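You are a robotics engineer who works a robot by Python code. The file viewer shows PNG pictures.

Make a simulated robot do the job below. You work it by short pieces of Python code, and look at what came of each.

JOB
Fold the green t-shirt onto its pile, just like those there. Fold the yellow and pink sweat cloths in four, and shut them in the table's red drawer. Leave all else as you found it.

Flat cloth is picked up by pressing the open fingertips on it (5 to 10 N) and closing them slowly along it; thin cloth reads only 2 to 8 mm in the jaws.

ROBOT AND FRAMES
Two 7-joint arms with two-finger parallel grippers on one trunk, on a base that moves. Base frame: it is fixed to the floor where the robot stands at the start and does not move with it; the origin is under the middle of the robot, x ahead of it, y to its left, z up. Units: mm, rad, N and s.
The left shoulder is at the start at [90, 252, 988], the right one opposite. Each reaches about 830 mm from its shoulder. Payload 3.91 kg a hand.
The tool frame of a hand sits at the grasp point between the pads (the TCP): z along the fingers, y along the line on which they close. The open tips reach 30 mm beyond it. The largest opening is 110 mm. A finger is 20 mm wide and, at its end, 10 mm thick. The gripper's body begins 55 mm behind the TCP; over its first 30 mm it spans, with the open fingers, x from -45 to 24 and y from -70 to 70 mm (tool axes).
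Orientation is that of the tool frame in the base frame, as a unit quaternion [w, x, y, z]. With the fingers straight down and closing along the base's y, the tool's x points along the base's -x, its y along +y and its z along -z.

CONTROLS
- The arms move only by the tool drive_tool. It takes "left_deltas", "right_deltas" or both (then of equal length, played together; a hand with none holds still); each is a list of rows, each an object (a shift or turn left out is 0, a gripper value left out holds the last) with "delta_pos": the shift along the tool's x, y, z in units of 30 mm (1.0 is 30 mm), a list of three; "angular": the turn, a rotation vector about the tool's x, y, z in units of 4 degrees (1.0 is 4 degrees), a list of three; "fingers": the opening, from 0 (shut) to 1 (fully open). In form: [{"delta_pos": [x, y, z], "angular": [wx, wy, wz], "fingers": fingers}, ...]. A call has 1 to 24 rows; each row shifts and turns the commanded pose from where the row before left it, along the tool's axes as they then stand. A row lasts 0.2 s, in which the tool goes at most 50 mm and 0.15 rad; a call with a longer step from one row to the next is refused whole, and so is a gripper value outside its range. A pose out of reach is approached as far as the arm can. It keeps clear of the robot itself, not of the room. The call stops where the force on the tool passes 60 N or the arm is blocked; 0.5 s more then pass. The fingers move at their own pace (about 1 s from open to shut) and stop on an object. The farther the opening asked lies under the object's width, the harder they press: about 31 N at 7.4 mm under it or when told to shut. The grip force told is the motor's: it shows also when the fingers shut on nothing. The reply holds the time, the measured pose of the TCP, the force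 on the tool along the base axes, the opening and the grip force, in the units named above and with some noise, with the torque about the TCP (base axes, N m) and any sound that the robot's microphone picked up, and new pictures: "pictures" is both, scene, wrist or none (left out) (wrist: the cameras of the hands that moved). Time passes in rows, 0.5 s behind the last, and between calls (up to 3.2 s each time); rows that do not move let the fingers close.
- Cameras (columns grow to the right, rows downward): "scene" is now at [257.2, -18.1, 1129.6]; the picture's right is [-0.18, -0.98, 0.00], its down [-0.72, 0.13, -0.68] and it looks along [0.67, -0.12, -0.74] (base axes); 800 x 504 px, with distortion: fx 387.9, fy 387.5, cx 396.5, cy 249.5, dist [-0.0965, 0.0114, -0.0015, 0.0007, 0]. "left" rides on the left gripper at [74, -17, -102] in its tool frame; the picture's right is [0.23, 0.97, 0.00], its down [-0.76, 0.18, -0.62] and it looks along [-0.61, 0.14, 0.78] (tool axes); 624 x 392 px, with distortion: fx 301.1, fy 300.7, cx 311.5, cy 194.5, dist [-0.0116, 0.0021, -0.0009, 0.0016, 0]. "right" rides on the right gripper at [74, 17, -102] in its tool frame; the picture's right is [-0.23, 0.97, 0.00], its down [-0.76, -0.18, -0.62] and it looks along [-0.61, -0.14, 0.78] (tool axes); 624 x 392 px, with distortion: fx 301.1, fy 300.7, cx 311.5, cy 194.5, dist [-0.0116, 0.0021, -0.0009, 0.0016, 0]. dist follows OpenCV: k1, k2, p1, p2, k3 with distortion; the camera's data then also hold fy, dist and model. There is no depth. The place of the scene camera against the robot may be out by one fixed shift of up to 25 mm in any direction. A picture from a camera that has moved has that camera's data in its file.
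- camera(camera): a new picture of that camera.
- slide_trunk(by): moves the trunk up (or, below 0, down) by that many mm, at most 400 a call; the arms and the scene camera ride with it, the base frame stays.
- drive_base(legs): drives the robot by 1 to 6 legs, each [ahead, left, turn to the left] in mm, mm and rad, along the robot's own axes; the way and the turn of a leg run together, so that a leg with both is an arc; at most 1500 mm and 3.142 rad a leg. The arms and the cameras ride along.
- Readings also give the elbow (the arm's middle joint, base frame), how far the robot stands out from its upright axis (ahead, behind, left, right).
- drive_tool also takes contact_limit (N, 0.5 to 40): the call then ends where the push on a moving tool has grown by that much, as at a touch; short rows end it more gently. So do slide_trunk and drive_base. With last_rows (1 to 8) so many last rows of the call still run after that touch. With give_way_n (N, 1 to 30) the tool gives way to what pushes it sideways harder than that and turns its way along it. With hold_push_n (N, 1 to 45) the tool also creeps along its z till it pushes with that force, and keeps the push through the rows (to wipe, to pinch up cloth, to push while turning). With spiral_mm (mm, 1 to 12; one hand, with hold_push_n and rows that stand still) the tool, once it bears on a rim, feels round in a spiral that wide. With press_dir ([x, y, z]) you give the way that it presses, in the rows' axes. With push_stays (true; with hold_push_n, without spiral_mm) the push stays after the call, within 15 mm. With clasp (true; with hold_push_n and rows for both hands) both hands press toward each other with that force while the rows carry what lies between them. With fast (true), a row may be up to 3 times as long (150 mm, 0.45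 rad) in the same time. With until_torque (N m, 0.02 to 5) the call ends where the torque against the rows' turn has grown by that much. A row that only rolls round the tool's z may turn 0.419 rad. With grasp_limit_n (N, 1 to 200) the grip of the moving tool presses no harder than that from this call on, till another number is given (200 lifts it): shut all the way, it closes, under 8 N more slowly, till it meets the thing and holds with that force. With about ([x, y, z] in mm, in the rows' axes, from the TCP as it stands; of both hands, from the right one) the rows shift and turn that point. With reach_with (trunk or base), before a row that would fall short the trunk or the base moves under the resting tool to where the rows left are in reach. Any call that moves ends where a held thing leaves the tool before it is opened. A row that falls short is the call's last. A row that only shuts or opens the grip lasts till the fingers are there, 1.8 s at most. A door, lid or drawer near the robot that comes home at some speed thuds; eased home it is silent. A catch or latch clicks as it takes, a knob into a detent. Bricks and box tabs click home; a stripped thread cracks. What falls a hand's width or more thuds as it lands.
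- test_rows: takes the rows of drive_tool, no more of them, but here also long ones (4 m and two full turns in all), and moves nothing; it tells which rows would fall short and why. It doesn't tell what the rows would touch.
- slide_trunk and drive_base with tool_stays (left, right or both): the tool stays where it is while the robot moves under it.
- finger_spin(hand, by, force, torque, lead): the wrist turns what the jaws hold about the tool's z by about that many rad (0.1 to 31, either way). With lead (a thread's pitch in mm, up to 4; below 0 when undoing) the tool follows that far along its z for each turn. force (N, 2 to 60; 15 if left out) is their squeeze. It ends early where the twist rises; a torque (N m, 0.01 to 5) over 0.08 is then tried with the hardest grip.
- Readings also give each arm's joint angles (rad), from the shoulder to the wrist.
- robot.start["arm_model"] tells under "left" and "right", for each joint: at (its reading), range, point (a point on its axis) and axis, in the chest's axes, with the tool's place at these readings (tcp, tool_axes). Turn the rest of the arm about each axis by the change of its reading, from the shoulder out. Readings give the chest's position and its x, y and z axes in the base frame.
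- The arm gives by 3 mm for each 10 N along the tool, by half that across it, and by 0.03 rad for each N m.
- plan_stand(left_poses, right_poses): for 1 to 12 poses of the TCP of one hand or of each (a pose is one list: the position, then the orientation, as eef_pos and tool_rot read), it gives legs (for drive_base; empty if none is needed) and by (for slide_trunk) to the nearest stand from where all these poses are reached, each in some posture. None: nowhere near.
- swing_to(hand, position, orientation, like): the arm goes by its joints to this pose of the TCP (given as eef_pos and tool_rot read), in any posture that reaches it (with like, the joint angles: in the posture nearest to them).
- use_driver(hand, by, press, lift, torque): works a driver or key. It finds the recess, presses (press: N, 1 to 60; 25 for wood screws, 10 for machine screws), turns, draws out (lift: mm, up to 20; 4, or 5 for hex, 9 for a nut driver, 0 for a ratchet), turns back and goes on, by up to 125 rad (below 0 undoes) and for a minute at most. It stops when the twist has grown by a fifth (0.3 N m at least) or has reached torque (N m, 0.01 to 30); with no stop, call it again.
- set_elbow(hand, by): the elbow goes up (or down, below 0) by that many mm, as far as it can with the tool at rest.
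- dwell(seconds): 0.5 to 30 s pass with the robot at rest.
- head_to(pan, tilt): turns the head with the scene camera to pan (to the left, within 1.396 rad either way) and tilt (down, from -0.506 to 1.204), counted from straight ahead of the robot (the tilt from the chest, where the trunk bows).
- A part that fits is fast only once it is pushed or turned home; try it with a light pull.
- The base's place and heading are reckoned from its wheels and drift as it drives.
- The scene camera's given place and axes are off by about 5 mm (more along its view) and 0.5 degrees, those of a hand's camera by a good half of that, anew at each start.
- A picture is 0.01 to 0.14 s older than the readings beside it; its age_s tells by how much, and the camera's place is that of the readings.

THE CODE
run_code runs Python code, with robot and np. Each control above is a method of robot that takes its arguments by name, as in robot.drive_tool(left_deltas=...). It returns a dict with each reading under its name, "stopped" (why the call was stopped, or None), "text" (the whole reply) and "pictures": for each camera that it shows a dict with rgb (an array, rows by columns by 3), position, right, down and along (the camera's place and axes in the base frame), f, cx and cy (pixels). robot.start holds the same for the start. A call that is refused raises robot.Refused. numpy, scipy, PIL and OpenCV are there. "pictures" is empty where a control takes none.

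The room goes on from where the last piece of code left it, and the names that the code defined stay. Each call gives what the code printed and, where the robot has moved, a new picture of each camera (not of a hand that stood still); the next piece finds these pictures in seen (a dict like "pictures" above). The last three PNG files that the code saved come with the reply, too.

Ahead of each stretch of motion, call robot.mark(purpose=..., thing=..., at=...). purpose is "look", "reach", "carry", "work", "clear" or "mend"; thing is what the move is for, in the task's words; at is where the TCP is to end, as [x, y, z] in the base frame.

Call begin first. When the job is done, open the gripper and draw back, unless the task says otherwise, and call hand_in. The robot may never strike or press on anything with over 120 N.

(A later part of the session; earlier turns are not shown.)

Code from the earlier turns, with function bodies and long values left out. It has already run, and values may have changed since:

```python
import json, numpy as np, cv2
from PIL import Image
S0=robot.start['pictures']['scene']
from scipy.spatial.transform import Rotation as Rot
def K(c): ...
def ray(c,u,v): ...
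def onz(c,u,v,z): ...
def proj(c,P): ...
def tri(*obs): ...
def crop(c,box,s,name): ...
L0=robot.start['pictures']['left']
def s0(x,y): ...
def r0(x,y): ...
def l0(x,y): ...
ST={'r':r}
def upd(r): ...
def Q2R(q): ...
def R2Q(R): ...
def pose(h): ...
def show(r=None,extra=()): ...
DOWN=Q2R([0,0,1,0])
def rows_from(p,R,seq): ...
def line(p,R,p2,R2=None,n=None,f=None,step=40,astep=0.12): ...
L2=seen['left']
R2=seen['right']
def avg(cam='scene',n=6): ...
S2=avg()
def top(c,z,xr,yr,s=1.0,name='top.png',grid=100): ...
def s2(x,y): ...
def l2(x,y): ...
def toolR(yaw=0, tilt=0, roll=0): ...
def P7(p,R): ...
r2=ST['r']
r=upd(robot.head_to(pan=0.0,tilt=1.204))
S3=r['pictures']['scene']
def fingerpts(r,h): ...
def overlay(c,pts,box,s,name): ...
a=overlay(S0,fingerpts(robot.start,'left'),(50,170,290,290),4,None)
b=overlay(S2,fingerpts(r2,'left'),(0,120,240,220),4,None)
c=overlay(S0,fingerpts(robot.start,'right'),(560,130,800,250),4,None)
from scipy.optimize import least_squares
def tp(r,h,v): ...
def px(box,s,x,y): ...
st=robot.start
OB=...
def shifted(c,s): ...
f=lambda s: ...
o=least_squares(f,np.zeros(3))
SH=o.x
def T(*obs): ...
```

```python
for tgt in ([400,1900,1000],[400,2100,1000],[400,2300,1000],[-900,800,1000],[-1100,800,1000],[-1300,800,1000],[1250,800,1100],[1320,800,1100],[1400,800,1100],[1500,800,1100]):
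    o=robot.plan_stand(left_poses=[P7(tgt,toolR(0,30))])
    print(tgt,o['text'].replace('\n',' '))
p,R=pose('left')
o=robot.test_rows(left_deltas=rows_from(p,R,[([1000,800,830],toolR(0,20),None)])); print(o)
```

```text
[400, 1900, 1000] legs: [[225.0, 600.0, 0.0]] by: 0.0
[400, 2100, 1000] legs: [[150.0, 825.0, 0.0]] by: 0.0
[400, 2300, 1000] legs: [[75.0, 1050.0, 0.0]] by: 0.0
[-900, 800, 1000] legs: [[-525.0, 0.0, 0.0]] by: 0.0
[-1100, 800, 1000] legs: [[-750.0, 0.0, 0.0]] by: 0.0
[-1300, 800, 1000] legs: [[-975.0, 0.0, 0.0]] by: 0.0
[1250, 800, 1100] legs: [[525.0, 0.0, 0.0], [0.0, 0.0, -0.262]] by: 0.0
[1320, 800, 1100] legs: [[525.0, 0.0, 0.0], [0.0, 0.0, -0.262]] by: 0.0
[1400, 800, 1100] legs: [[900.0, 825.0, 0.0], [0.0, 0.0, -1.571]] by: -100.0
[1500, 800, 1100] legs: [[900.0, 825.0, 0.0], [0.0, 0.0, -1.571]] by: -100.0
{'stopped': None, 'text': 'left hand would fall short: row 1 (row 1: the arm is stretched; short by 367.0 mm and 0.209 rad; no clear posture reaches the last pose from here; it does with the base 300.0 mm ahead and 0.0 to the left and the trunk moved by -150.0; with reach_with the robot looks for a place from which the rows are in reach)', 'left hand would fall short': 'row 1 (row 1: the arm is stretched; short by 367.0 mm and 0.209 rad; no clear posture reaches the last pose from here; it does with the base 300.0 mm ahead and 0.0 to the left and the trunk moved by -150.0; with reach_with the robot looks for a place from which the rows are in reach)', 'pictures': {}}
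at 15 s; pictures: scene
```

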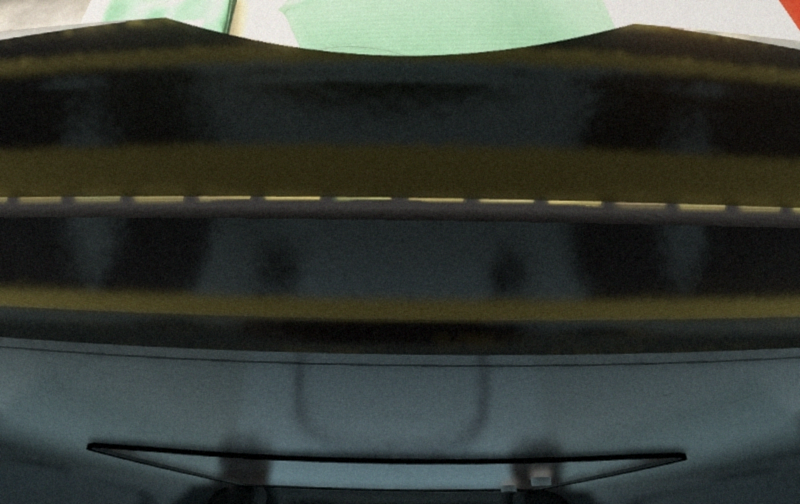

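```python
def adj(c,sh,mo,rv):
    d=dict(c); M=np.array([c['right'],c['down'],c['along']]).T
    d['position']=np.array(c['position'])+sh+M@mo
    M2=M@Rot.from_rotvec(rv).as_matrix(); d['right'],d['down'],d['along']=M2.T
    return d
def camid(c): return 's' if c['f']>350 else ('l' if any(c is x for x in LC) else 'r')
LC=[L0,L2]
TR=[(s0(1217,150),r0(94,525)),(s0(408,402),r0(1042,178)),(s0(775,342),r0(566,286),l0(3,162)),(s0(995,342),r0(254,320)),(s0(135,487),l0(840,267)),(s0(442,452),r0(1040,108),l0(452,158)),
(s2(743,577),l2(168,203)),(s2(712,632),l2(220,148)),(s2(722,328),l2(272,552)),(s2(322,332),l2(737,594)),((S2,76,312),(L2,487,119)),((S2,390,324),(L2,97,59.5)),((S2,459,292),(L2,24,99)),((S2,326,219),(L2,217,220)),((S2,643,281),(R2,293,189))]
flat={0:0,10:0,11:3,12:3,13:3,14:3}
def model(x,c):
    k=camid(c)
    if k=='s': return adj(c,x[0:3],x[3:6],x[6:9]/100)
    o=9 if k=='l' else 15
    return adj(c,np.zeros(3),x[o:o+3],x[o+3:o+6]/100)
def res(x):
    out=[x[0:3]/15,x[3:6]/4,x[6:9]/0.6,x[9:12]/3,x[12:15]/.5,x[15:18]/3,x[18:21]/.5,x[22:28]/3]
    for i,(c,P,uv) in enumerate(OB): out.append((proj(model(x,c),P+(x[22:25] if i<6 else x[25:28]))[0]-uv)/1.5)
    for i,t in enumerate(TR):
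        P=x[28+3*i:31+3*i]
        for c,u,v in t: out.append((proj(model(x,c),P)[0]-[u,v])/1.0)
        if i in flat: out.append([(P[2]-x[21]-flat[i])/2])
    return np.concatenate(out)
x0=np.concatenate([SH,np.zeros(18),[800],np.zeros(6)]+[T(*t)[0] for t in TR])
o=least_squares(res,x0); X=o.x
np.set_printoptions(suppress=True,linewidth=200)
print(X[:28].round(2),o.cost); print(X[28:].reshape(-1,3).round())
CAL={'sh':X[0:3],'mo':X[3:6],'rv':X[6:9]/100}
def cal(c,r=None):
    hd=(r or ST['r'])['robot x, y, heading'][2]
    return adj(c,Rot.from_euler('z',hd).apply(CAL['sh']),CAL['mo'],CAL['rv'])
ZT=X[21]
top(cal(S2),ZT+3,(520,1420),(-50,1350),1.0)
top(cal(S2),ZT+35,(560,1060),(780,1280),2.0,'b.png',50);
```

```text
[ 13.22  -6.14 -16.61  -1.12  -1.81   2.87   0.55   0.03  -0.73   0.4   -0.12  -0.06   0.19   0.19  -0.17  -0.63  -1.48   0.89   0.12  -0.23   0.28 805.13   2.11   0.41   4.1   -1.71  -0.06  -1.8 ] 10.82596318895098
[[ 632. -410.  804.]
 [ 623.  -33.  712.]
 [ 633. -209.  709.]
 [ 642. -341.  677.]
 [ 620.   98.  681.]
 [ 592.  -44.  713.]
 [ 636.  861.  834.]
 [ 623.  874.  815.]
 [ 769.  918.  841.]
 [ 748. 1097.  843.]
 [ 547. 1225.  805.]
 [ 590.  602.  808.]
 [ 680.  474.  809.]
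 [ 884.  788.  808.]
 [ 743.   87.  809.]]
at 15 s; pictures: top.png, b.png
```

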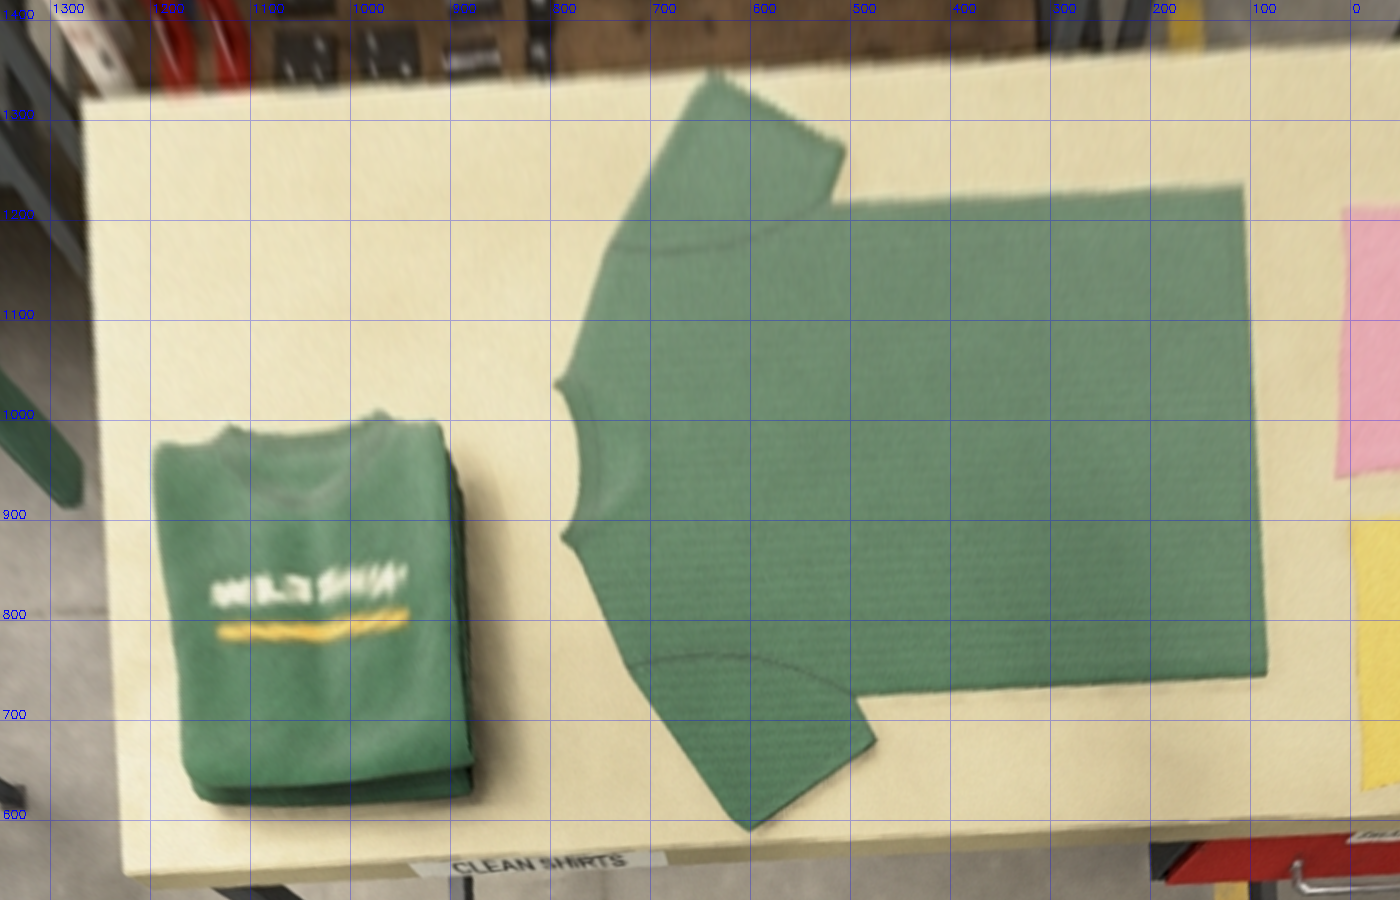

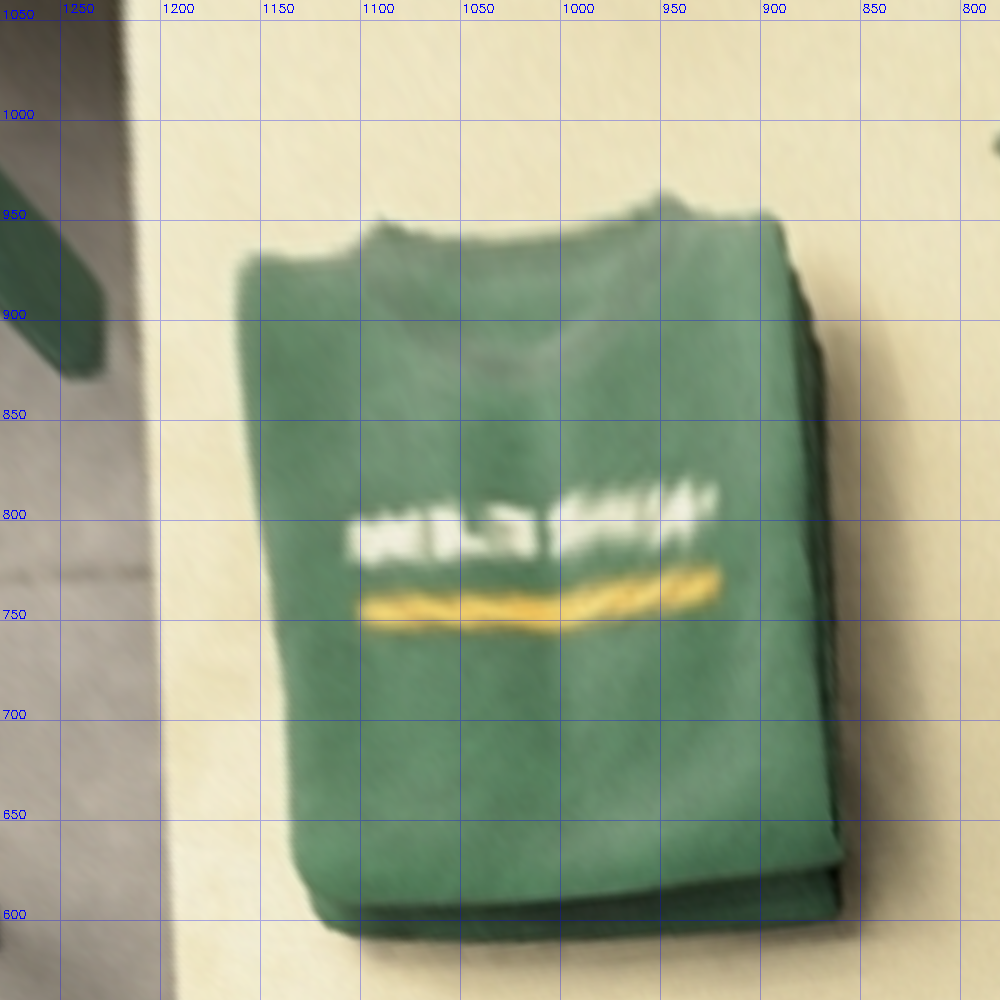

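```python
ZT=805.
robot.mark(purpose="reach", thing="green t-shirt", at=[670,715,1180])
r=upd(robot.head_to(pan=0.0,tilt=0.88))
r=upd(robot.drive_base(legs=[[197,-186,0]])); show()
S4=avg(n=4)
top(cal(S4),ZT+3,(520,1420),(-50,1350),1.0);
```

```text
t 18.8 stopped: None
left [670.0, 717.7, 1179.6] [0.001, 0.008, 1.0, 0.001] F [0.1, -0.1, 0.2] open 110.0 grip 0.1 elb [438.2, 875.1, 1238.0] q [1.772, 0.974, -1.098, 1.663, 1.587, -2.009, 0.688]
right [659.8, 9.9, 1177.2] [0.005, 0.009, 1.0, -0.004] F [0.1, 0.1, -0.1] open 110.0 grip 0.0 elb [377.9, -104.9, 1426.1] q [-0.37, 2.386, 0.564, 1.676, 2.192, -1.314, 0.496]
base [191.9, 366.9, -0.017] chest [200.8, 366.5, 1238.1] [0.9707, -0.0173, -0.2395] trunk [-486.0, 28.0] out [520.0, 280.0, 590.0, 550.0]
at 19 s; pictures: scene, right, left, top.png
```

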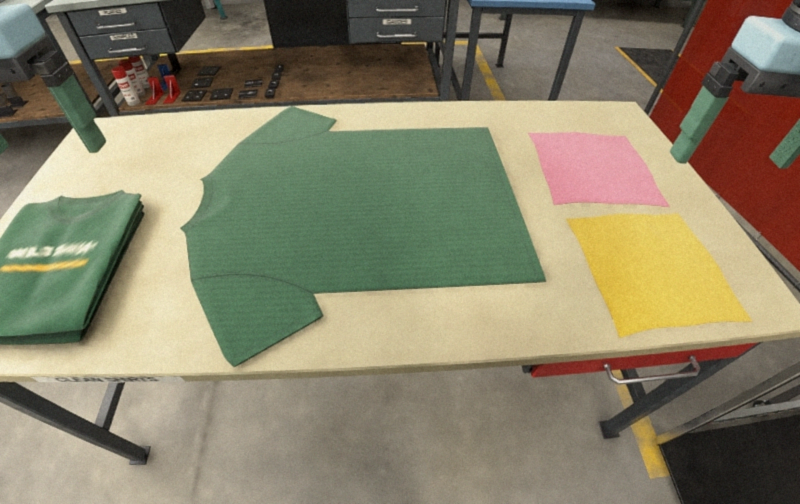

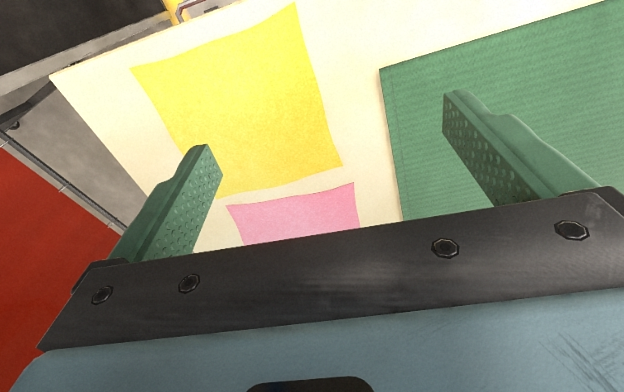

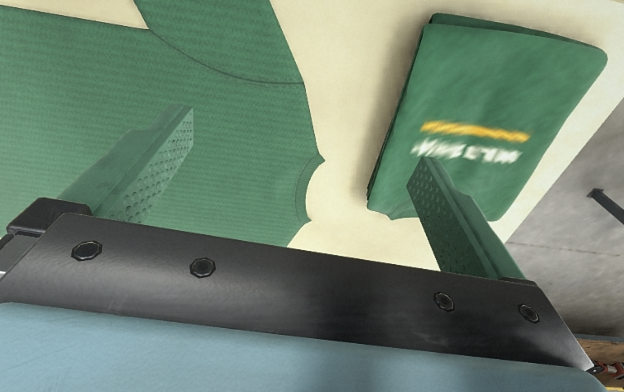

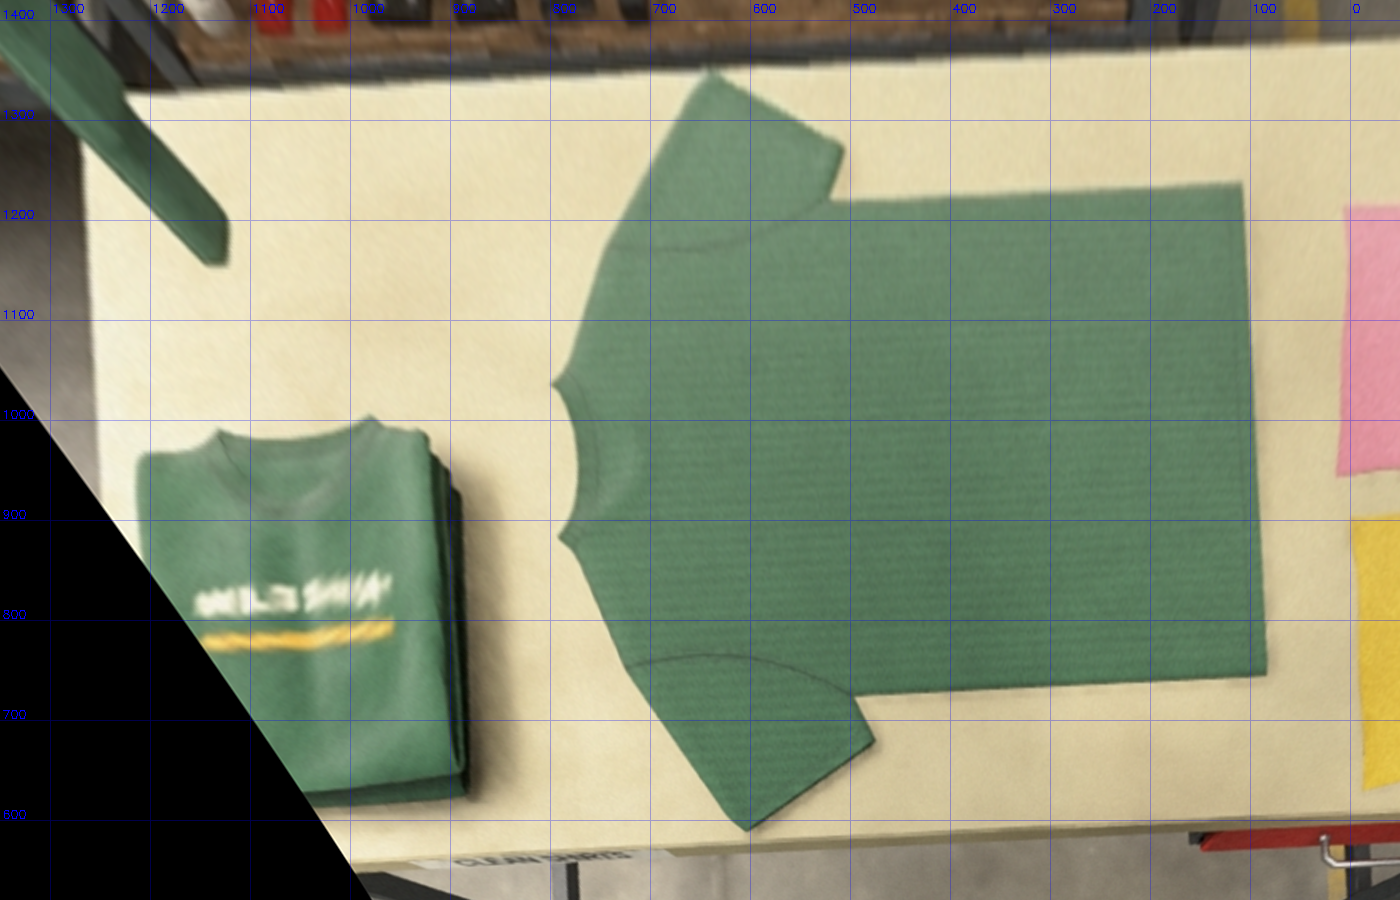

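```python
L4=avg('left',4);R4=avg('right',4);r4=ST['r']
crop(S4,(0,180,170,355),6,'a.png');crop(L4,(350,0,624,240),4,'b.png')
H0=np.array([989.,95.5]);ANG=np.radians(2.7)
Uv=np.array([-np.sin(ANG),np.cos(ANG),0]);Vv=np.array([np.cos(ANG),np.sin(ANG),0]);Zv=np.array([0,0,1.])
def sp(u,v,h=0): return np.array([H0[0],H0[1],ZT])+u*Uv+v*Vv+h*Zv
def tcp_from_tip(tip,R):
    # tip = lowest edge of the fingertips
    x=R.apply([1,0,0]); s=np.clip(-x[2]*8,-1,1)
    return np.array(tip)-R.apply([10*s,0,30])
def tip_of(h):
    p,R=pose(h); x=R.apply([1,0,0]); s=np.clip(-x[2]*8,-1,1)
    return p+R.apply([10*s,0,30])
def ease(n):
    t=np.arange(1,n+1)/n; return t*t*(3-2*t)*0.6+0.4*t
def curve(p,R,pts,R2,n,f0=None,f1=None,rot_end=0.85):
    # Bezier from p through control points pts, turning and opening on the way
    C=[np.array(p,float)]+[np.array(x,float) for x in pts]
    def bz(t):
        c=C
        while len(c)>1: c=[c[i]*(1-t)+c[i+1]*t for i in range(len(c)-1)]
        return c[0]
    ts=np.linspace(0,1,200);P=np.array([bz(t) for t in ts]);s=np.r_[0,np.cumsum(np.linalg.norm(np.diff(P,axis=0),axis=1))]
    w=(R.inv()*R2).as_rotvec(); out=[]
    for i,e in enumerate(ease(n)):
        t=np.interp(e*s[-1],s,ts); k=min(1,(i+1)/n/rot_end)
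        out.append((bz(t),R*Rot.from_rotvec(w*k),None if f1 is None else (f1 if f0 is None else f0+(f1-f0)*k)))
    return out
def mk(seqs):
    kw={}
    for h,s in seqs.items():
        p,R=pose(h); kw[h+'_deltas']=rows_from(p,R,s)
    return kw
def test(seqs): print(robot.test_rows(**mk(seqs))['text'])
def go(seqs,**k):
    r=upd(robot.drive_tool(**mk(seqs),**k)); return r
Rg=toolR(2.7,35)
GL=sp(512,-345);GR=sp(42,-229)
seqs={}
for h,G in(('left',GL),('right',GR)):
    p,R=pose(h); e=tcp_from_tip(G+[0,0,35],Rg)
    seqs[h]=curve(p,R,[e+[-20,0,130],e],Rg,13,1.0,0.5)
test(seqs);print(GL,GR)
```

```text
right hand would fall short: row 12, 13 (row 12: joint 1, 2 at its end (1 is at the shoulder); short by 6.0 mm and 0.0 rad; another posture of the arm reaches the last pose; with reach_with the robot looks for a place from which the rows are in reach)
[620.26449037 590.67989049 805.        ] [758.2757477  126.66599754 805.        ]
at 19 s; pictures: scene, a.png, b.png
```

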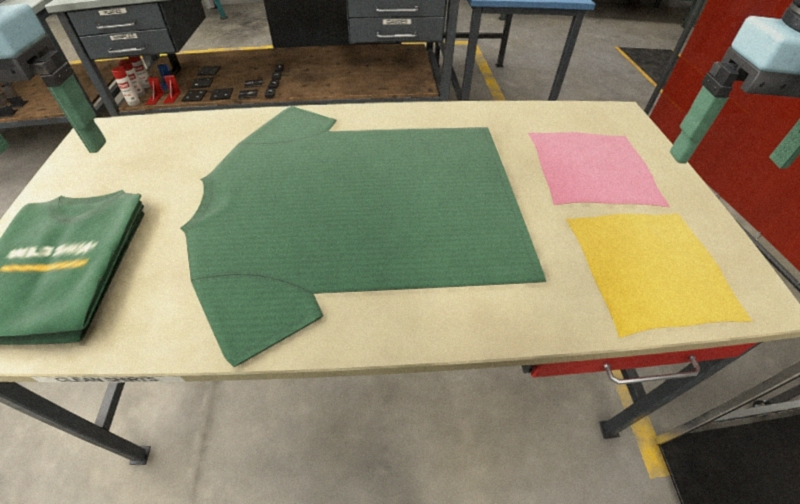

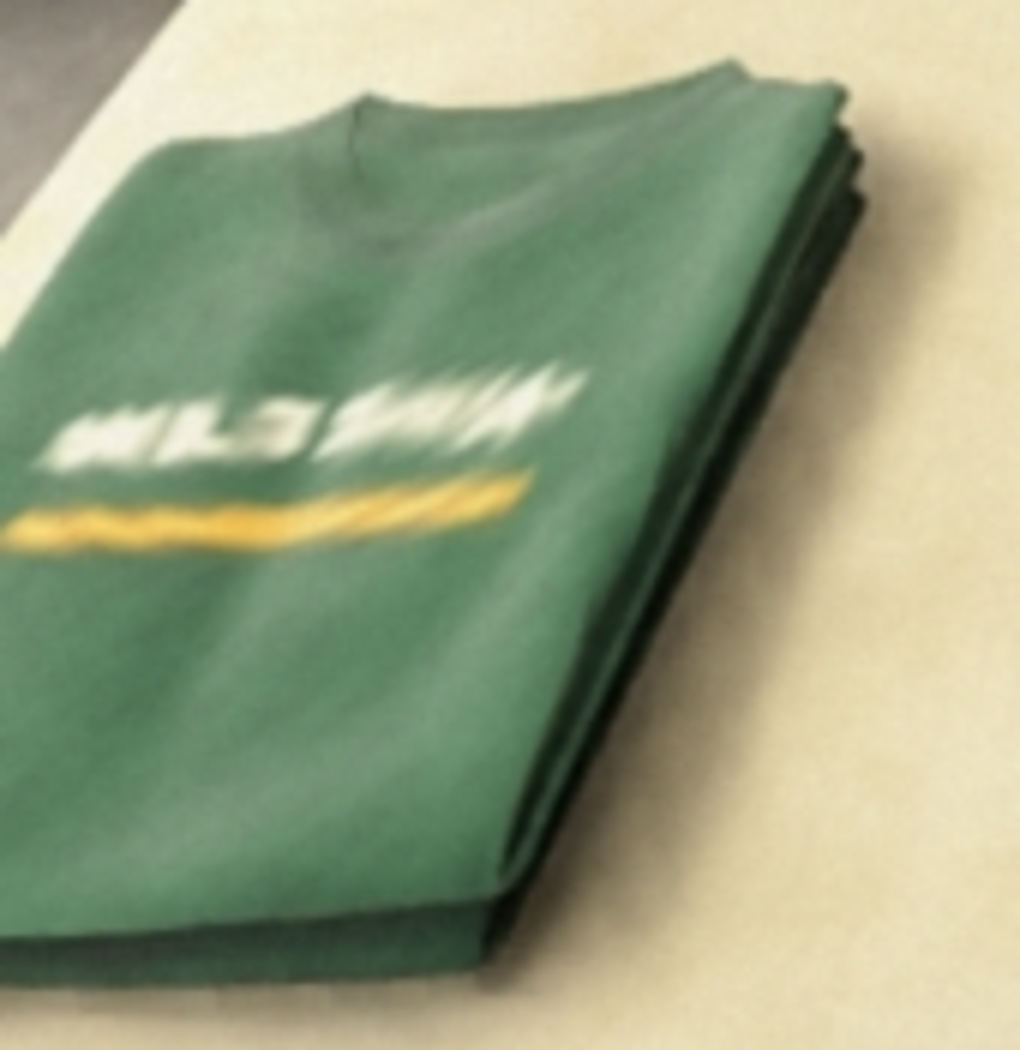

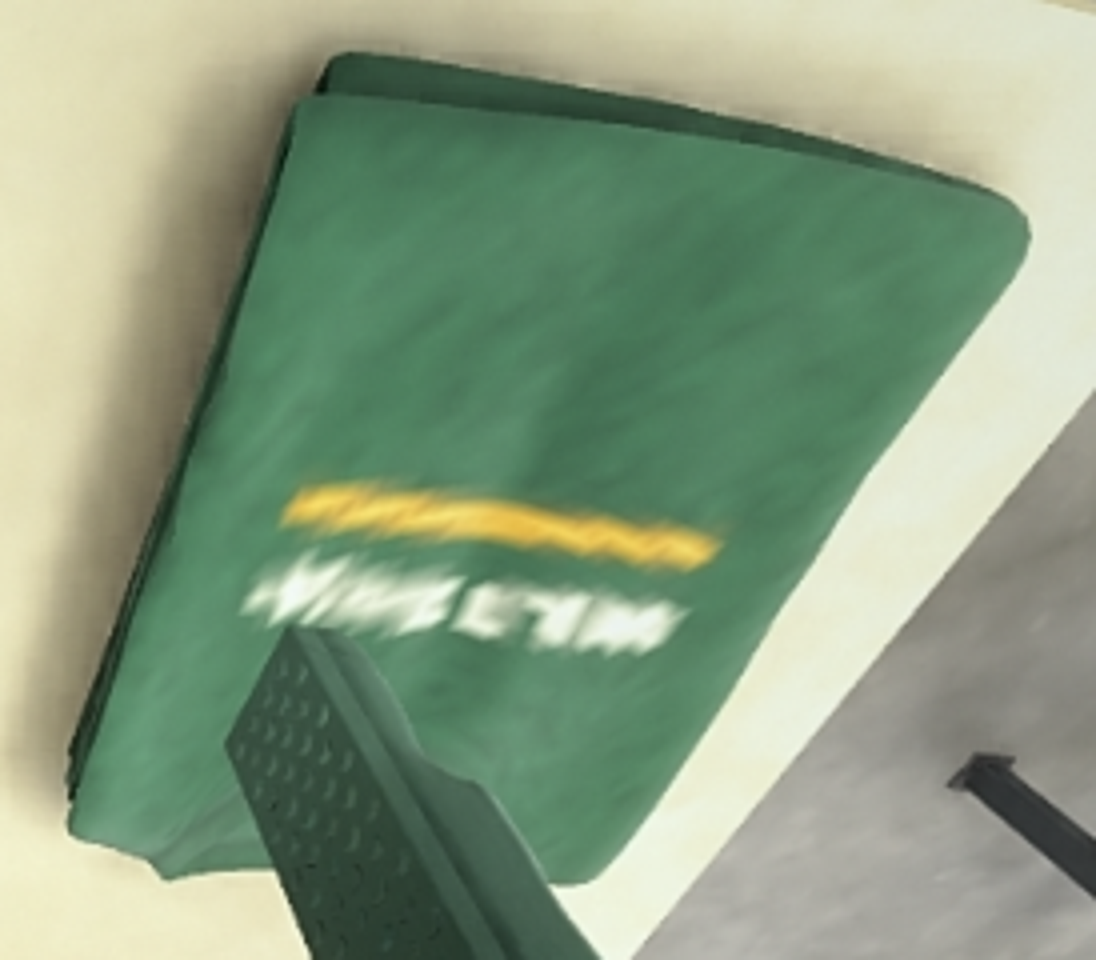

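```python
AM=robot.start['arm_model']
def fk(h,q,full=False):
    m=AM[h];R=np.eye(3);t=np.zeros(3);pts=[]
    for i in range(7):
        a=np.array(m['axis'][i]);a=a/np.linalg.norm(a);p=np.array(m['point'][i])
        pts.append(R@p+t)
        Ri=Rot.from_rotvec(a*(q[i]-m['at'][i])).as_matrix()
        t=R@(p-Ri@p)+t;R=R@Ri
    P=R@np.array(m['tcp'])+t;M=R@np.array(m['tool_axes']).T
    return (P,M,pts) if full else (P,M)
def chest(r=None):
    r=r or ST['r']; return np.array(r['chest position']),np.array(r['chest axes']).T
def chest_at(bx,by,hd,z):
    px_=np.interp(z,[760,1000,1238,1270],[100,71.4,7,-3]);pit=np.interp(z,[760,1000,1238,1270],[0.95,0.635,0.242,0.18])
    Rz=Rot.from_euler('z',hd); return np.array([bx,by,z])+Rz.apply([px_,0,0]),(Rz*Rot.from_euler('y',pit)).as_matrix()
def ik(h,p,R,q0,C=None,wq=0.3,wl=2.0):
    c,M=C or chest();pl=M.T@(np.array(p)-c);Rl=M.T@R.as_matrix();rg=np.array(AM[h]['range']);q0=np.clip(q0,rg[:,0]+1e-3,rg[:,1]-1e-3)
    mid=rg.mean(1);hw=(rg[:,1]-rg[:,0])/2
    def f(q):
        P,A=fk(h,q);return np.r_[P-pl,300*Rot.from_matrix(Rl.T@A).as_rotvec(),wq*(q-q0),wl*((q-mid)/hw)**4]
    o=least_squares(f,q0,bounds=(rg[:,0],rg[:,1]));q=o.x;e=f(q)
    elb=c+M@fk(h,q,True)[2][3]
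    return q,float(np.linalg.norm(e[:3])),float(np.linalg.norm(e[3:6])/300),float(np.min(np.minimum(q-rg[:,0],rg[:,1]-q))),elb
for h in('left','right'):
    c,M=chest();P,A=fk(h,ST['r'][h+'_joint angles']);print(c+M@P,ST['r'][h+'_eef_pos'])
rng=np.random.default_rng(0)
for h,G in(('left',GL),('right',GR)):
    e=tcp_from_tip(G+[0,0,35],Rg);rg=np.array(AM[h]['range']);sol=[]
    for i in range(14):
        q,ep,er,mg,el=ik(h,e,Rg,rng.uniform(rg[:,0],rg[:,1]),wq=0.01)
        if ep<1 and not any(np.abs(q-s).max()<0.2 for s in sol): sol.append(q);print(h,q.round(2),round(mg,2),el.round())
```

```text
[ 670.18350861  717.42349751 1179.76834557] [670.0, 717.7, 1179.6]
[ 659.81702149   10.31405273 1177.29098189] [659.8, 9.9, 1177.2]
left [ 0.97  0.93 -1.34  2.19  0.31 -1.33  1.39] 0.33 [ 382.  865. 1073.]
left [-1.15  2.54  0.56  2.19  0.36 -1.04  2.25] 0.0 [ 511.  788. 1258.]
left [-1.15  2.54  0.56  2.19 -2.78  1.04 -0.9 ] 0.0 [ 511.  788. 1258.]
left [ 1.33  0.94 -1.75  2.19 -2.79  1.26 -1.53] 0.07 [ 422.  866. 1126.]
right [ 1.1   0.73 -1.21  1.68  0.56 -1.08  0.95] 0.83 [ 421.  -92. 1068.]
right [ 1.47  0.76 -1.73  1.68 -2.49  0.92 -1.91] 0.37 [ 456.  -98. 1141.]
at 19 s; pictures: none, as the robot has not moved
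```

```python
eR=tcp_from_tip(GR+[-15,0,130],Rg)
q,ep,er,mg,el=ik('right',eR,Rg,np.array([1.1,0.73,-1.21,1.68,0.56,-1.08,0.95]));print(q.round(2),mg)
robot.mark(purpose="reach", thing="green t-shirt, near hem corner", at=eR.round().tolist())
r=upd(robot.swing_to(hand='right',position=eR.tolist(),orientation=R2Q(Rg),like=q.tolist()));show()
seqs={}
p,R=pose('left'); e=tcp_from_tip(GL+[0,0,25],Rg); seqs['left']=curve(p,R,[e+[-20,0,130],e],Rg,13,1.0,0.5)
p,R=pose('right'); e2=tcp_from_tip(GR+[0,0,25],Rg); seqs['right']=curve(p,R,[e2+[0,0,50],e2],Rg,13,1.0,0.5)
test(seqs)
robot.mark(purpose="reach", thing="green t-shirt, near sleeve and hem corner", at=e.round().tolist())
r=go(seqs);show()
```

```text
[ 1.35  0.85 -1.32  1.89  0.74 -1.22  1.03] 0.6264034991714746
t 23.9 stopped: None
left [669.7, 718.0, 1180.0] [0.001, 0.008, 1.0, 0.001] F [0.0, 0.1, 0.2] open 110.0 grip 0.1 elb [437.9, 876.0, 1241.1] q [1.785, 0.977, -1.115, 1.663, 1.593, -2.002, 0.689]
right [735.0, 126.1, 965.5] [0.301, -0.021, 0.953, 0.008] F [-1.2, 0.3, -2.5] open 110.0 grip 0.1 elb [429.0, -117.1, 1122.8] q [1.307, 0.836, -1.264, 1.885, 0.724, -1.241, 1.009]
base [192.1, 366.8, -0.017] chest [200.8, 366.8, 1237.8] [0.9706, -0.0174, -0.2402] trunk [-486.0, 28.0] out [570.0, 280.0, 590.0, 550.0]
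every row is in reach
t 26.9 stopped: None
left [611.0, 589.7, 859.8] [0.301, -0.022, 0.953, 0.005] F [-0.1, 0.0, 0.2] open 55.0 grip 0.0 elb [399.9, 866.0, 1093.1] q [1.119, 0.935, -1.538, 2.162, 0.304, -1.281, 1.504]
right [748.7, 126.0, 860.7] [0.3, -0.022, 0.954, 0.008] F [-1.5, 0.2, -2.4] open 55.0 grip 0.0 elb [428.1, -94.1, 1080.9] q [1.171, 0.745, -1.333, 1.656, 0.574, -1.026, 1.019]
base [192.0, 366.8, -0.017] chest [200.4, 366.8, 1238.2] [0.971, -0.0173, -0.2385] trunk [-486.0, 28.0] out [580.0, 280.0, 570.0, 530.0]
at 27 s; pictures: scene, right, left
```

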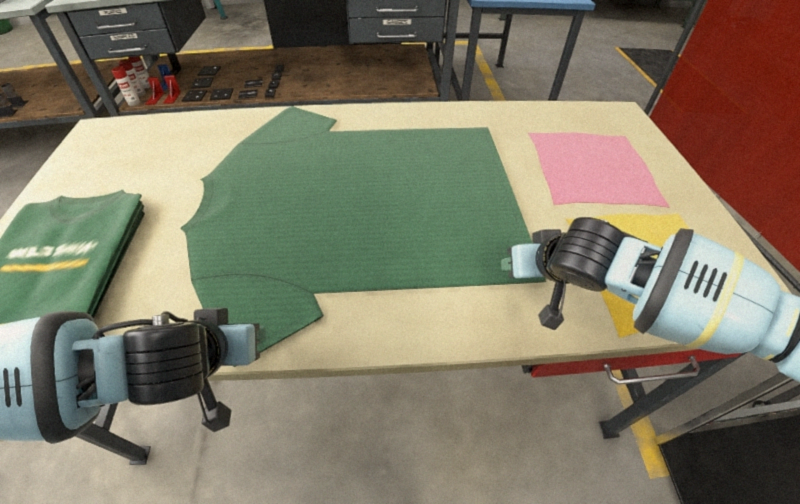

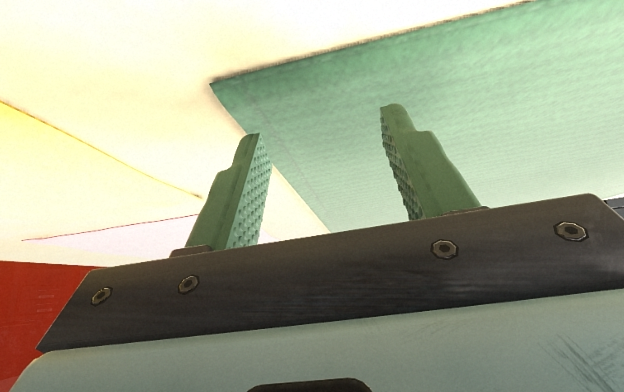

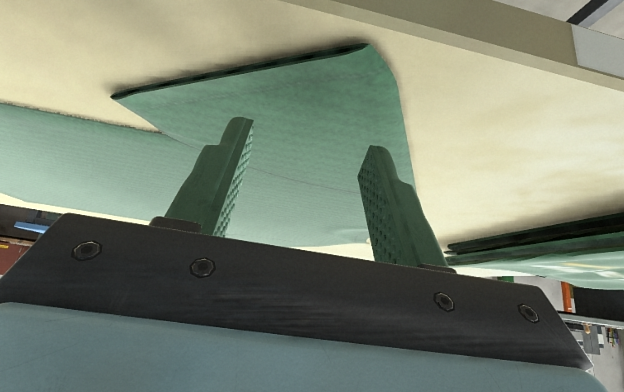

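```python
def landing(h,G,R,op,z=None):
    y=R.apply([0,1,0]); return np.array([G+y*s for s in(-op/2-10,-op/2,op/2,op/2+10)])
a=overlay(seen['left'],landing('left',GL+[0,0,4],Rg,55),(60,0,500,200),2.5,None)
b=overlay(seen['right'],landing('right',GR+[0,0,4],Rg,55),(100,0,540,200),2.5,None)
Image.fromarray(np.vstack([a,b])).save('a.png')
print(onz(seen['left'],368,44,809),onz(seen['left'],111,97,809),onz(seen['right'],209,84,809))
print(tri((seen['left'],368,44),(cal(S4),233.5,365)),tri((seen['right'],209,84),(cal(S4),545,281)))
```

```text
[583.31294187 598.4116613  809.        ] [676.93320902 471.46444931 809.        ] [737.54831802  87.78153564 809.        ]
(array([592.8, 604.4, 801.2]), [3.2, 3.2]) (array([754.8,  79.1, 794.4]), [0.7, 0.7])
at 27 s; pictures: a.png
```

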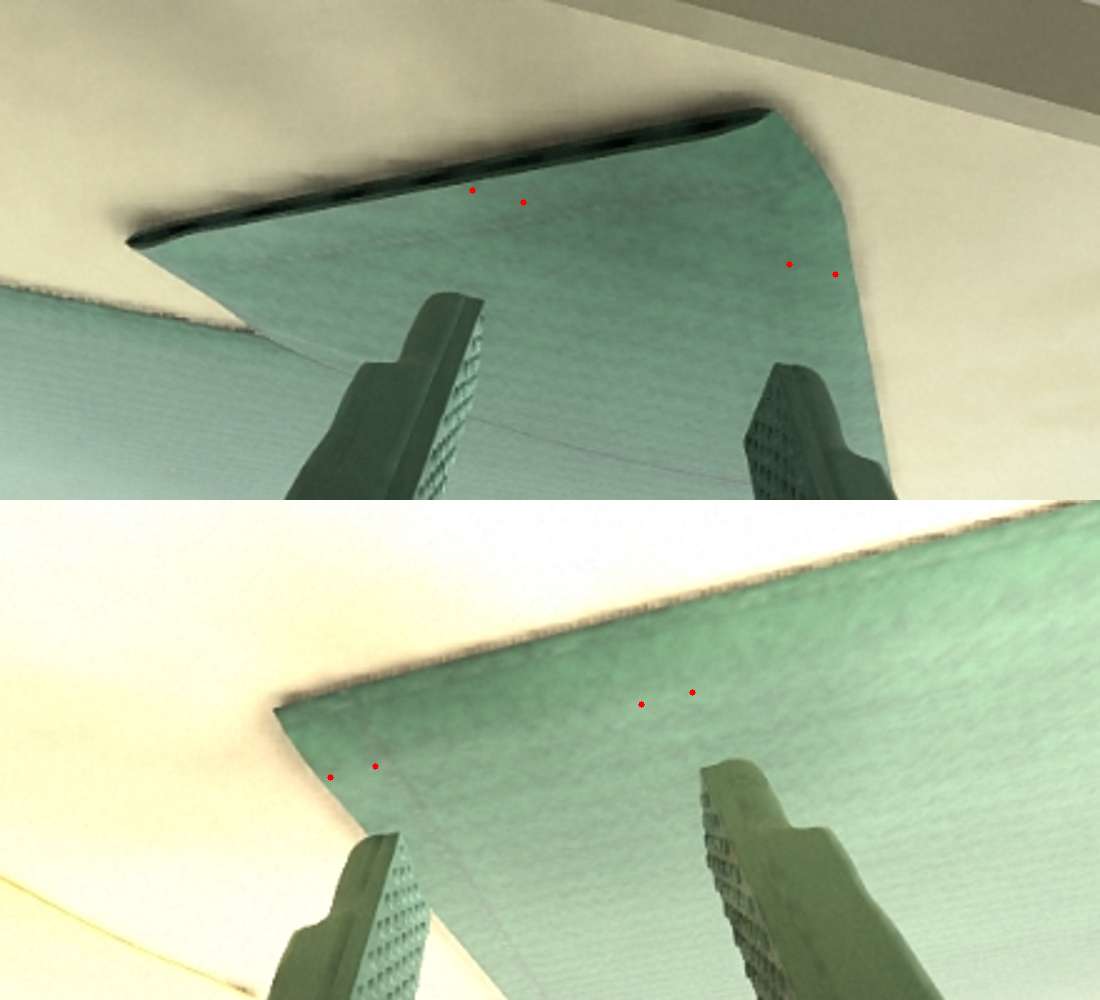

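```python
robot.mark(purpose="reach", thing="green t-shirt, near sleeve and hem corner", at=tcp_from_tip(GL,Rg).round().tolist())
seqs={}
for h,G in(('left',GL+[2,0,0]),('right',GR)):
    p,R=pose(h); seqs[h]=line(p,R,tcp_from_tip(G+[0,0,-5],Rg),Rg,n=7)
r=go(seqs,contact_limit=4);show();print(tip_of('left'),tip_of('right'))
dn=Rg.inv().apply([0,0,-1]).tolist()
r=upd(robot.drive_tool(left_deltas=[{}]*4,right_deltas=[{}]*4,hold_push_n=7,press_dir=dn));print(r['text']);print(tip_of('left'),tip_of('right'))
```

```text
t 29.0 stopped: stopped in row 7 (right hand): the force on the tool changed by as much as was asked; the commanded pose now lies on the row's line, as far along as the tool got
left [612.9, 590.4, 835.0] [0.301, -0.022, 0.953, 0.005] F [-0.1, -0.1, 0.4] open 55.0 grip 0.1 elb [396.9, 861.1, 1082.0] q [1.075, 0.915, -1.545, 2.098, 0.257, -1.234, 1.513]
right [749.2, 125.7, 835.4] [0.3, -0.022, 0.954, 0.007] F [-1.2, 0.2, -0.9] open 55.0 grip 0.0 elb [426.1, -86.8, 1069.9] q [1.133, 0.719, -1.337, 1.599, 0.536, -0.979, 1.021]
base [192.1, 366.8, -0.017] chest [200.2, 367.0, 1238.4] [0.971, -0.0173, -0.2386] trunk [-487.0, 28.0] out [580.0, 280.0, 560.0, 520.0]
[621.93924573 590.69420035 804.6980944 ] [758.16013487 126.1186483  805.07607023]
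clock: 29.9
left_eef_pos: [612.5, 590.5, 833.6]
left_tool_rot: [0.305, -0.023, 0.952, 0.004]
left_contact_force: [0.1, 1.0, 9.5]
left_mean force: [-0.12, 0.4, 5.47]
left_moment: [-0.09, -0.09, 0.0]
left_opening: 54.9
left_gripper_force: 0.1
left_joint angles: [1.068, 0.913, -1.545, 2.091, 0.246, -1.225, 1.518]
left_elbow: [396.2, 859.9, 1080.7]
right_eef_pos: [748.8, 125.7, 834.7]
right_tool_rot: [0.303, -0.023, 0.953, 0.007]
right_contact_force: [-1.5, -0.7, 8.6]
right_mean force: [-2.04, -0.34, 5.24]
right_moment: [-0.12, -0.33, -0.01]
right_opening: 55.0
right_gripper_force: 0.1
right_joint angles: [1.127, 0.717, -1.335, 1.593, 0.525, -0.974, 1.023]
right_elbow: [425.0, -86.1, 1069.1]
left joints allow a turn about the tool's z of: [5.236, -2.967]
right joints allow a turn about the tool's z of: [3.142, -4.887]
trunk travel left (down, up): [-487.0, 28.0]
robot x, y, heading: [192.1, 366.8, -0.017]
stands out: [580.0, 280.0, 560.0, 520.0]
chest position: [199.0, 366.9, 1238.7]
chest axes: [[0.9715, -0.0174, -0.2366], [0.0179, 0.9998, 0.0], [0.2365, -0.0042, 0.9716]]
head pan, tilt: [0.0, 0.881]
[621.78959049 590.73588972 803.37339145] [757.95122587 126.12218838 804.43323899]
at 30 s; pictures: scene, right, left
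```

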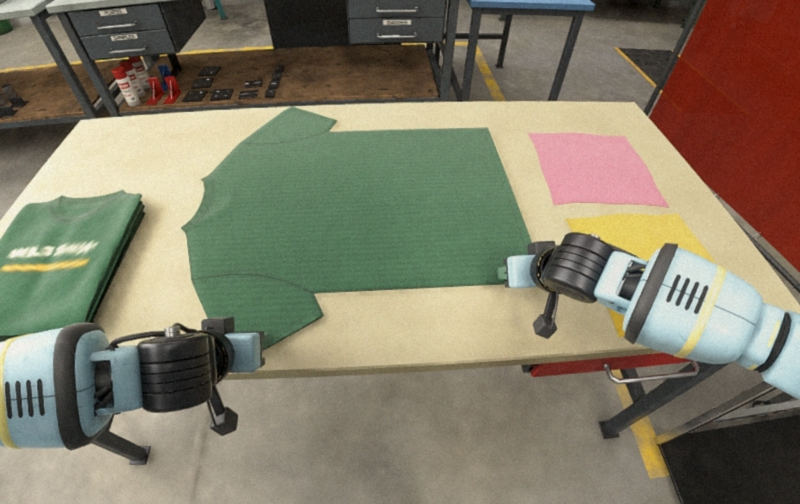

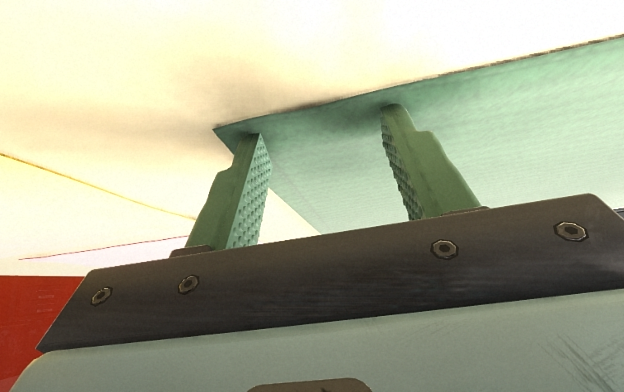

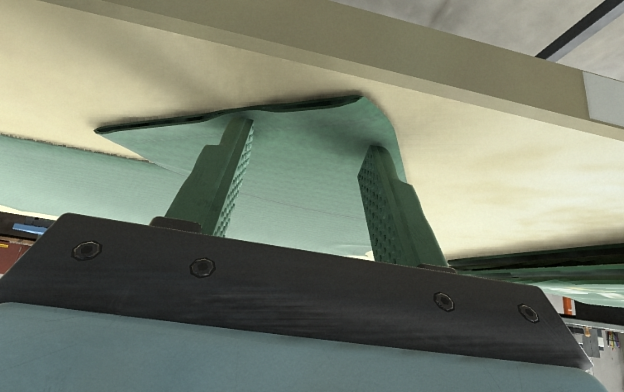

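```python
ZT=803.
def pinch(shifts,op0,push=7,n=9,**k):
    kw={}
    for h,s in shifts.items():
        p,R=pose(h); d=R.inv().apply(np.array(s,float))/n/30
        kw[h+'_deltas']=[{'delta_pos':d.tolist(),'fingers':float(op0/110*(1-(i+1)/n))} for i in range(n)]+[{'fingers':0.0}]*2
    dn=R.inv().apply([0,0,-1]).tolist()
    return upd(robot.drive_tool(**kw,hold_push_n=push,press_dir=dn,**k))
robot.mark(purpose="work", thing="green t-shirt, pinch near sleeve and hem corner", at=pose('left')[0].round().tolist())
r=pinch({'left':Uv*0,'right':Uv*20},55);show();print(tip_of('left'),tip_of('right'))
```

```text
t 32.3 stopped: None
left [612.5, 589.4, 833.8] [0.304, -0.023, 0.952, 0.006] F [0.5, -0.8, 6.3] open 6.0 grip 3.5 elb [397.1, 859.9, 1080.1] q [1.066, 0.911, -1.539, 2.091, 0.248, -1.23, 1.513]
right [748.2, 144.8, 834.8] [0.305, -0.025, 0.952, 0.007] F [-1.1, -2.3, 7.4] open 7.2 grip 5.7 elb [430.9, -76.0, 1063.2] q [1.124, 0.679, -1.333, 1.597, 0.501, -1.004, 1.042]
base [192.0, 366.8, -0.017] chest [199.4, 366.6, 1238.5] [0.9712, -0.0173, -0.2375] trunk [-487.0, 28.0] out [580.0, 280.0, 560.0, 510.0]
[621.72884863 589.76105816 803.55602556] [757.48404215 145.22403873 804.57374068]
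at 32 s; pictures: scene, right, left
```

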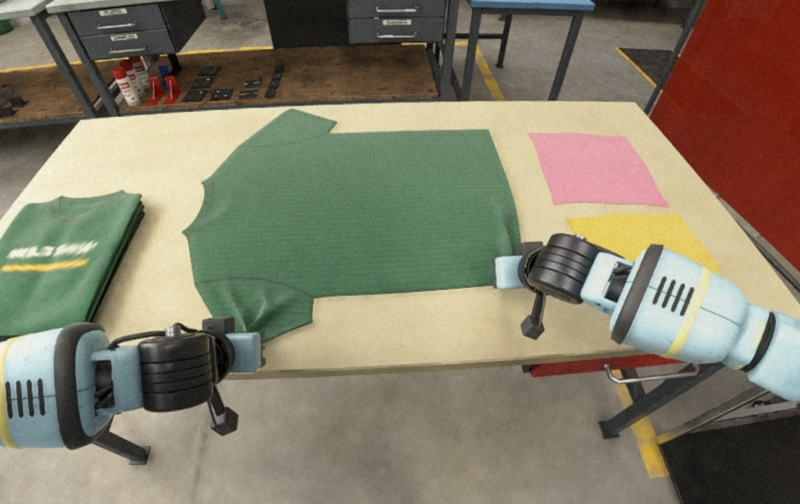

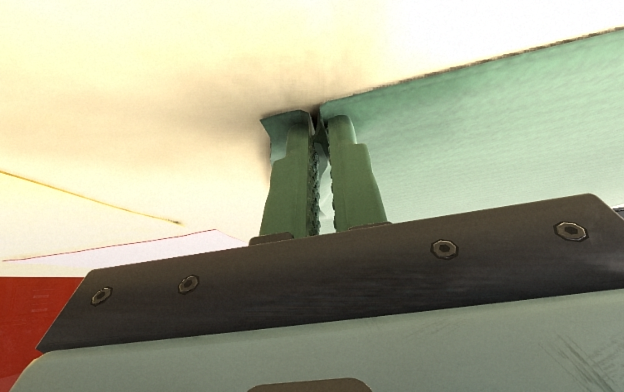

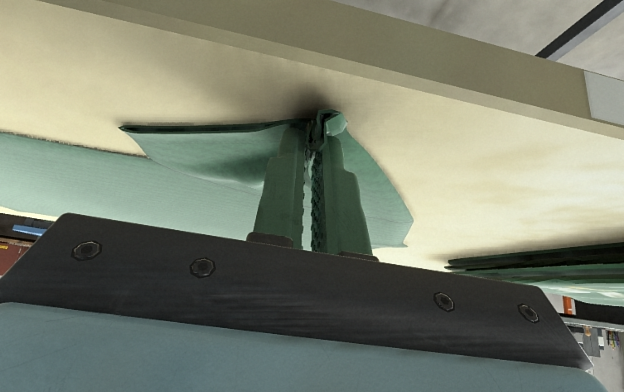

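```python
TL=tip_of('left');TRt=tip_of('right')
seqs={}
for h,T0 in(('left',TL),('right',TRt)):
    s=[];n=14
    for i,e in enumerate(ease(n)):
        R=toolR(2.7,35-10*e); s.append((tcp_from_tip(T0-Vv*175*e+Zv*min(12,4*(i+1)),R),R,0.0))
    seqs[h]=s
test(seqs)
robot.mark(purpose="work", thing="green t-shirt, draw it nearer for folding", at=seqs['left'][-1][0].round().tolist())
r=go(seqs);show();print(tip_of('left'),tip_of('right'))
S5=avg(n=3);top(cal(S5),ZT+4,(400,1300),(-50,1050),1.0);
```

```text
every row is in reach
t 35.5 stopped: None
left [443.7, 582.1, 845.9] [0.214, -0.024, 0.977, 0.007] F [0.5, 0.0, 0.4] open 4.2 grip 30.5 elb [349.0, 881.0, 1070.1] q [0.881, 1.007, -1.639, 2.498, 0.155, -1.517, 1.655]
right [578.5, 138.3, 845.1] [0.212, -0.02, 0.977, 0.006] F [-1.2, 0.8, -1.8] open 3.4 grip 31.0 elb [364.9, -137.9, 1073.9] q [0.977, 0.93, -1.354, 2.15, 0.508, -1.285, 1.23]
base [192.0, 366.8, -0.017] chest [200.0, 366.7, 1238.7] [0.9713, -0.0173, -0.237] trunk [-487.0, 28.0] out [410.0, 280.0, 580.0, 570.0]
[447.1492632  582.37923473 814.46714122] [581.82833288 138.54078191 813.65378839]
at 36 s; pictures: scene, right, left, top.png
```

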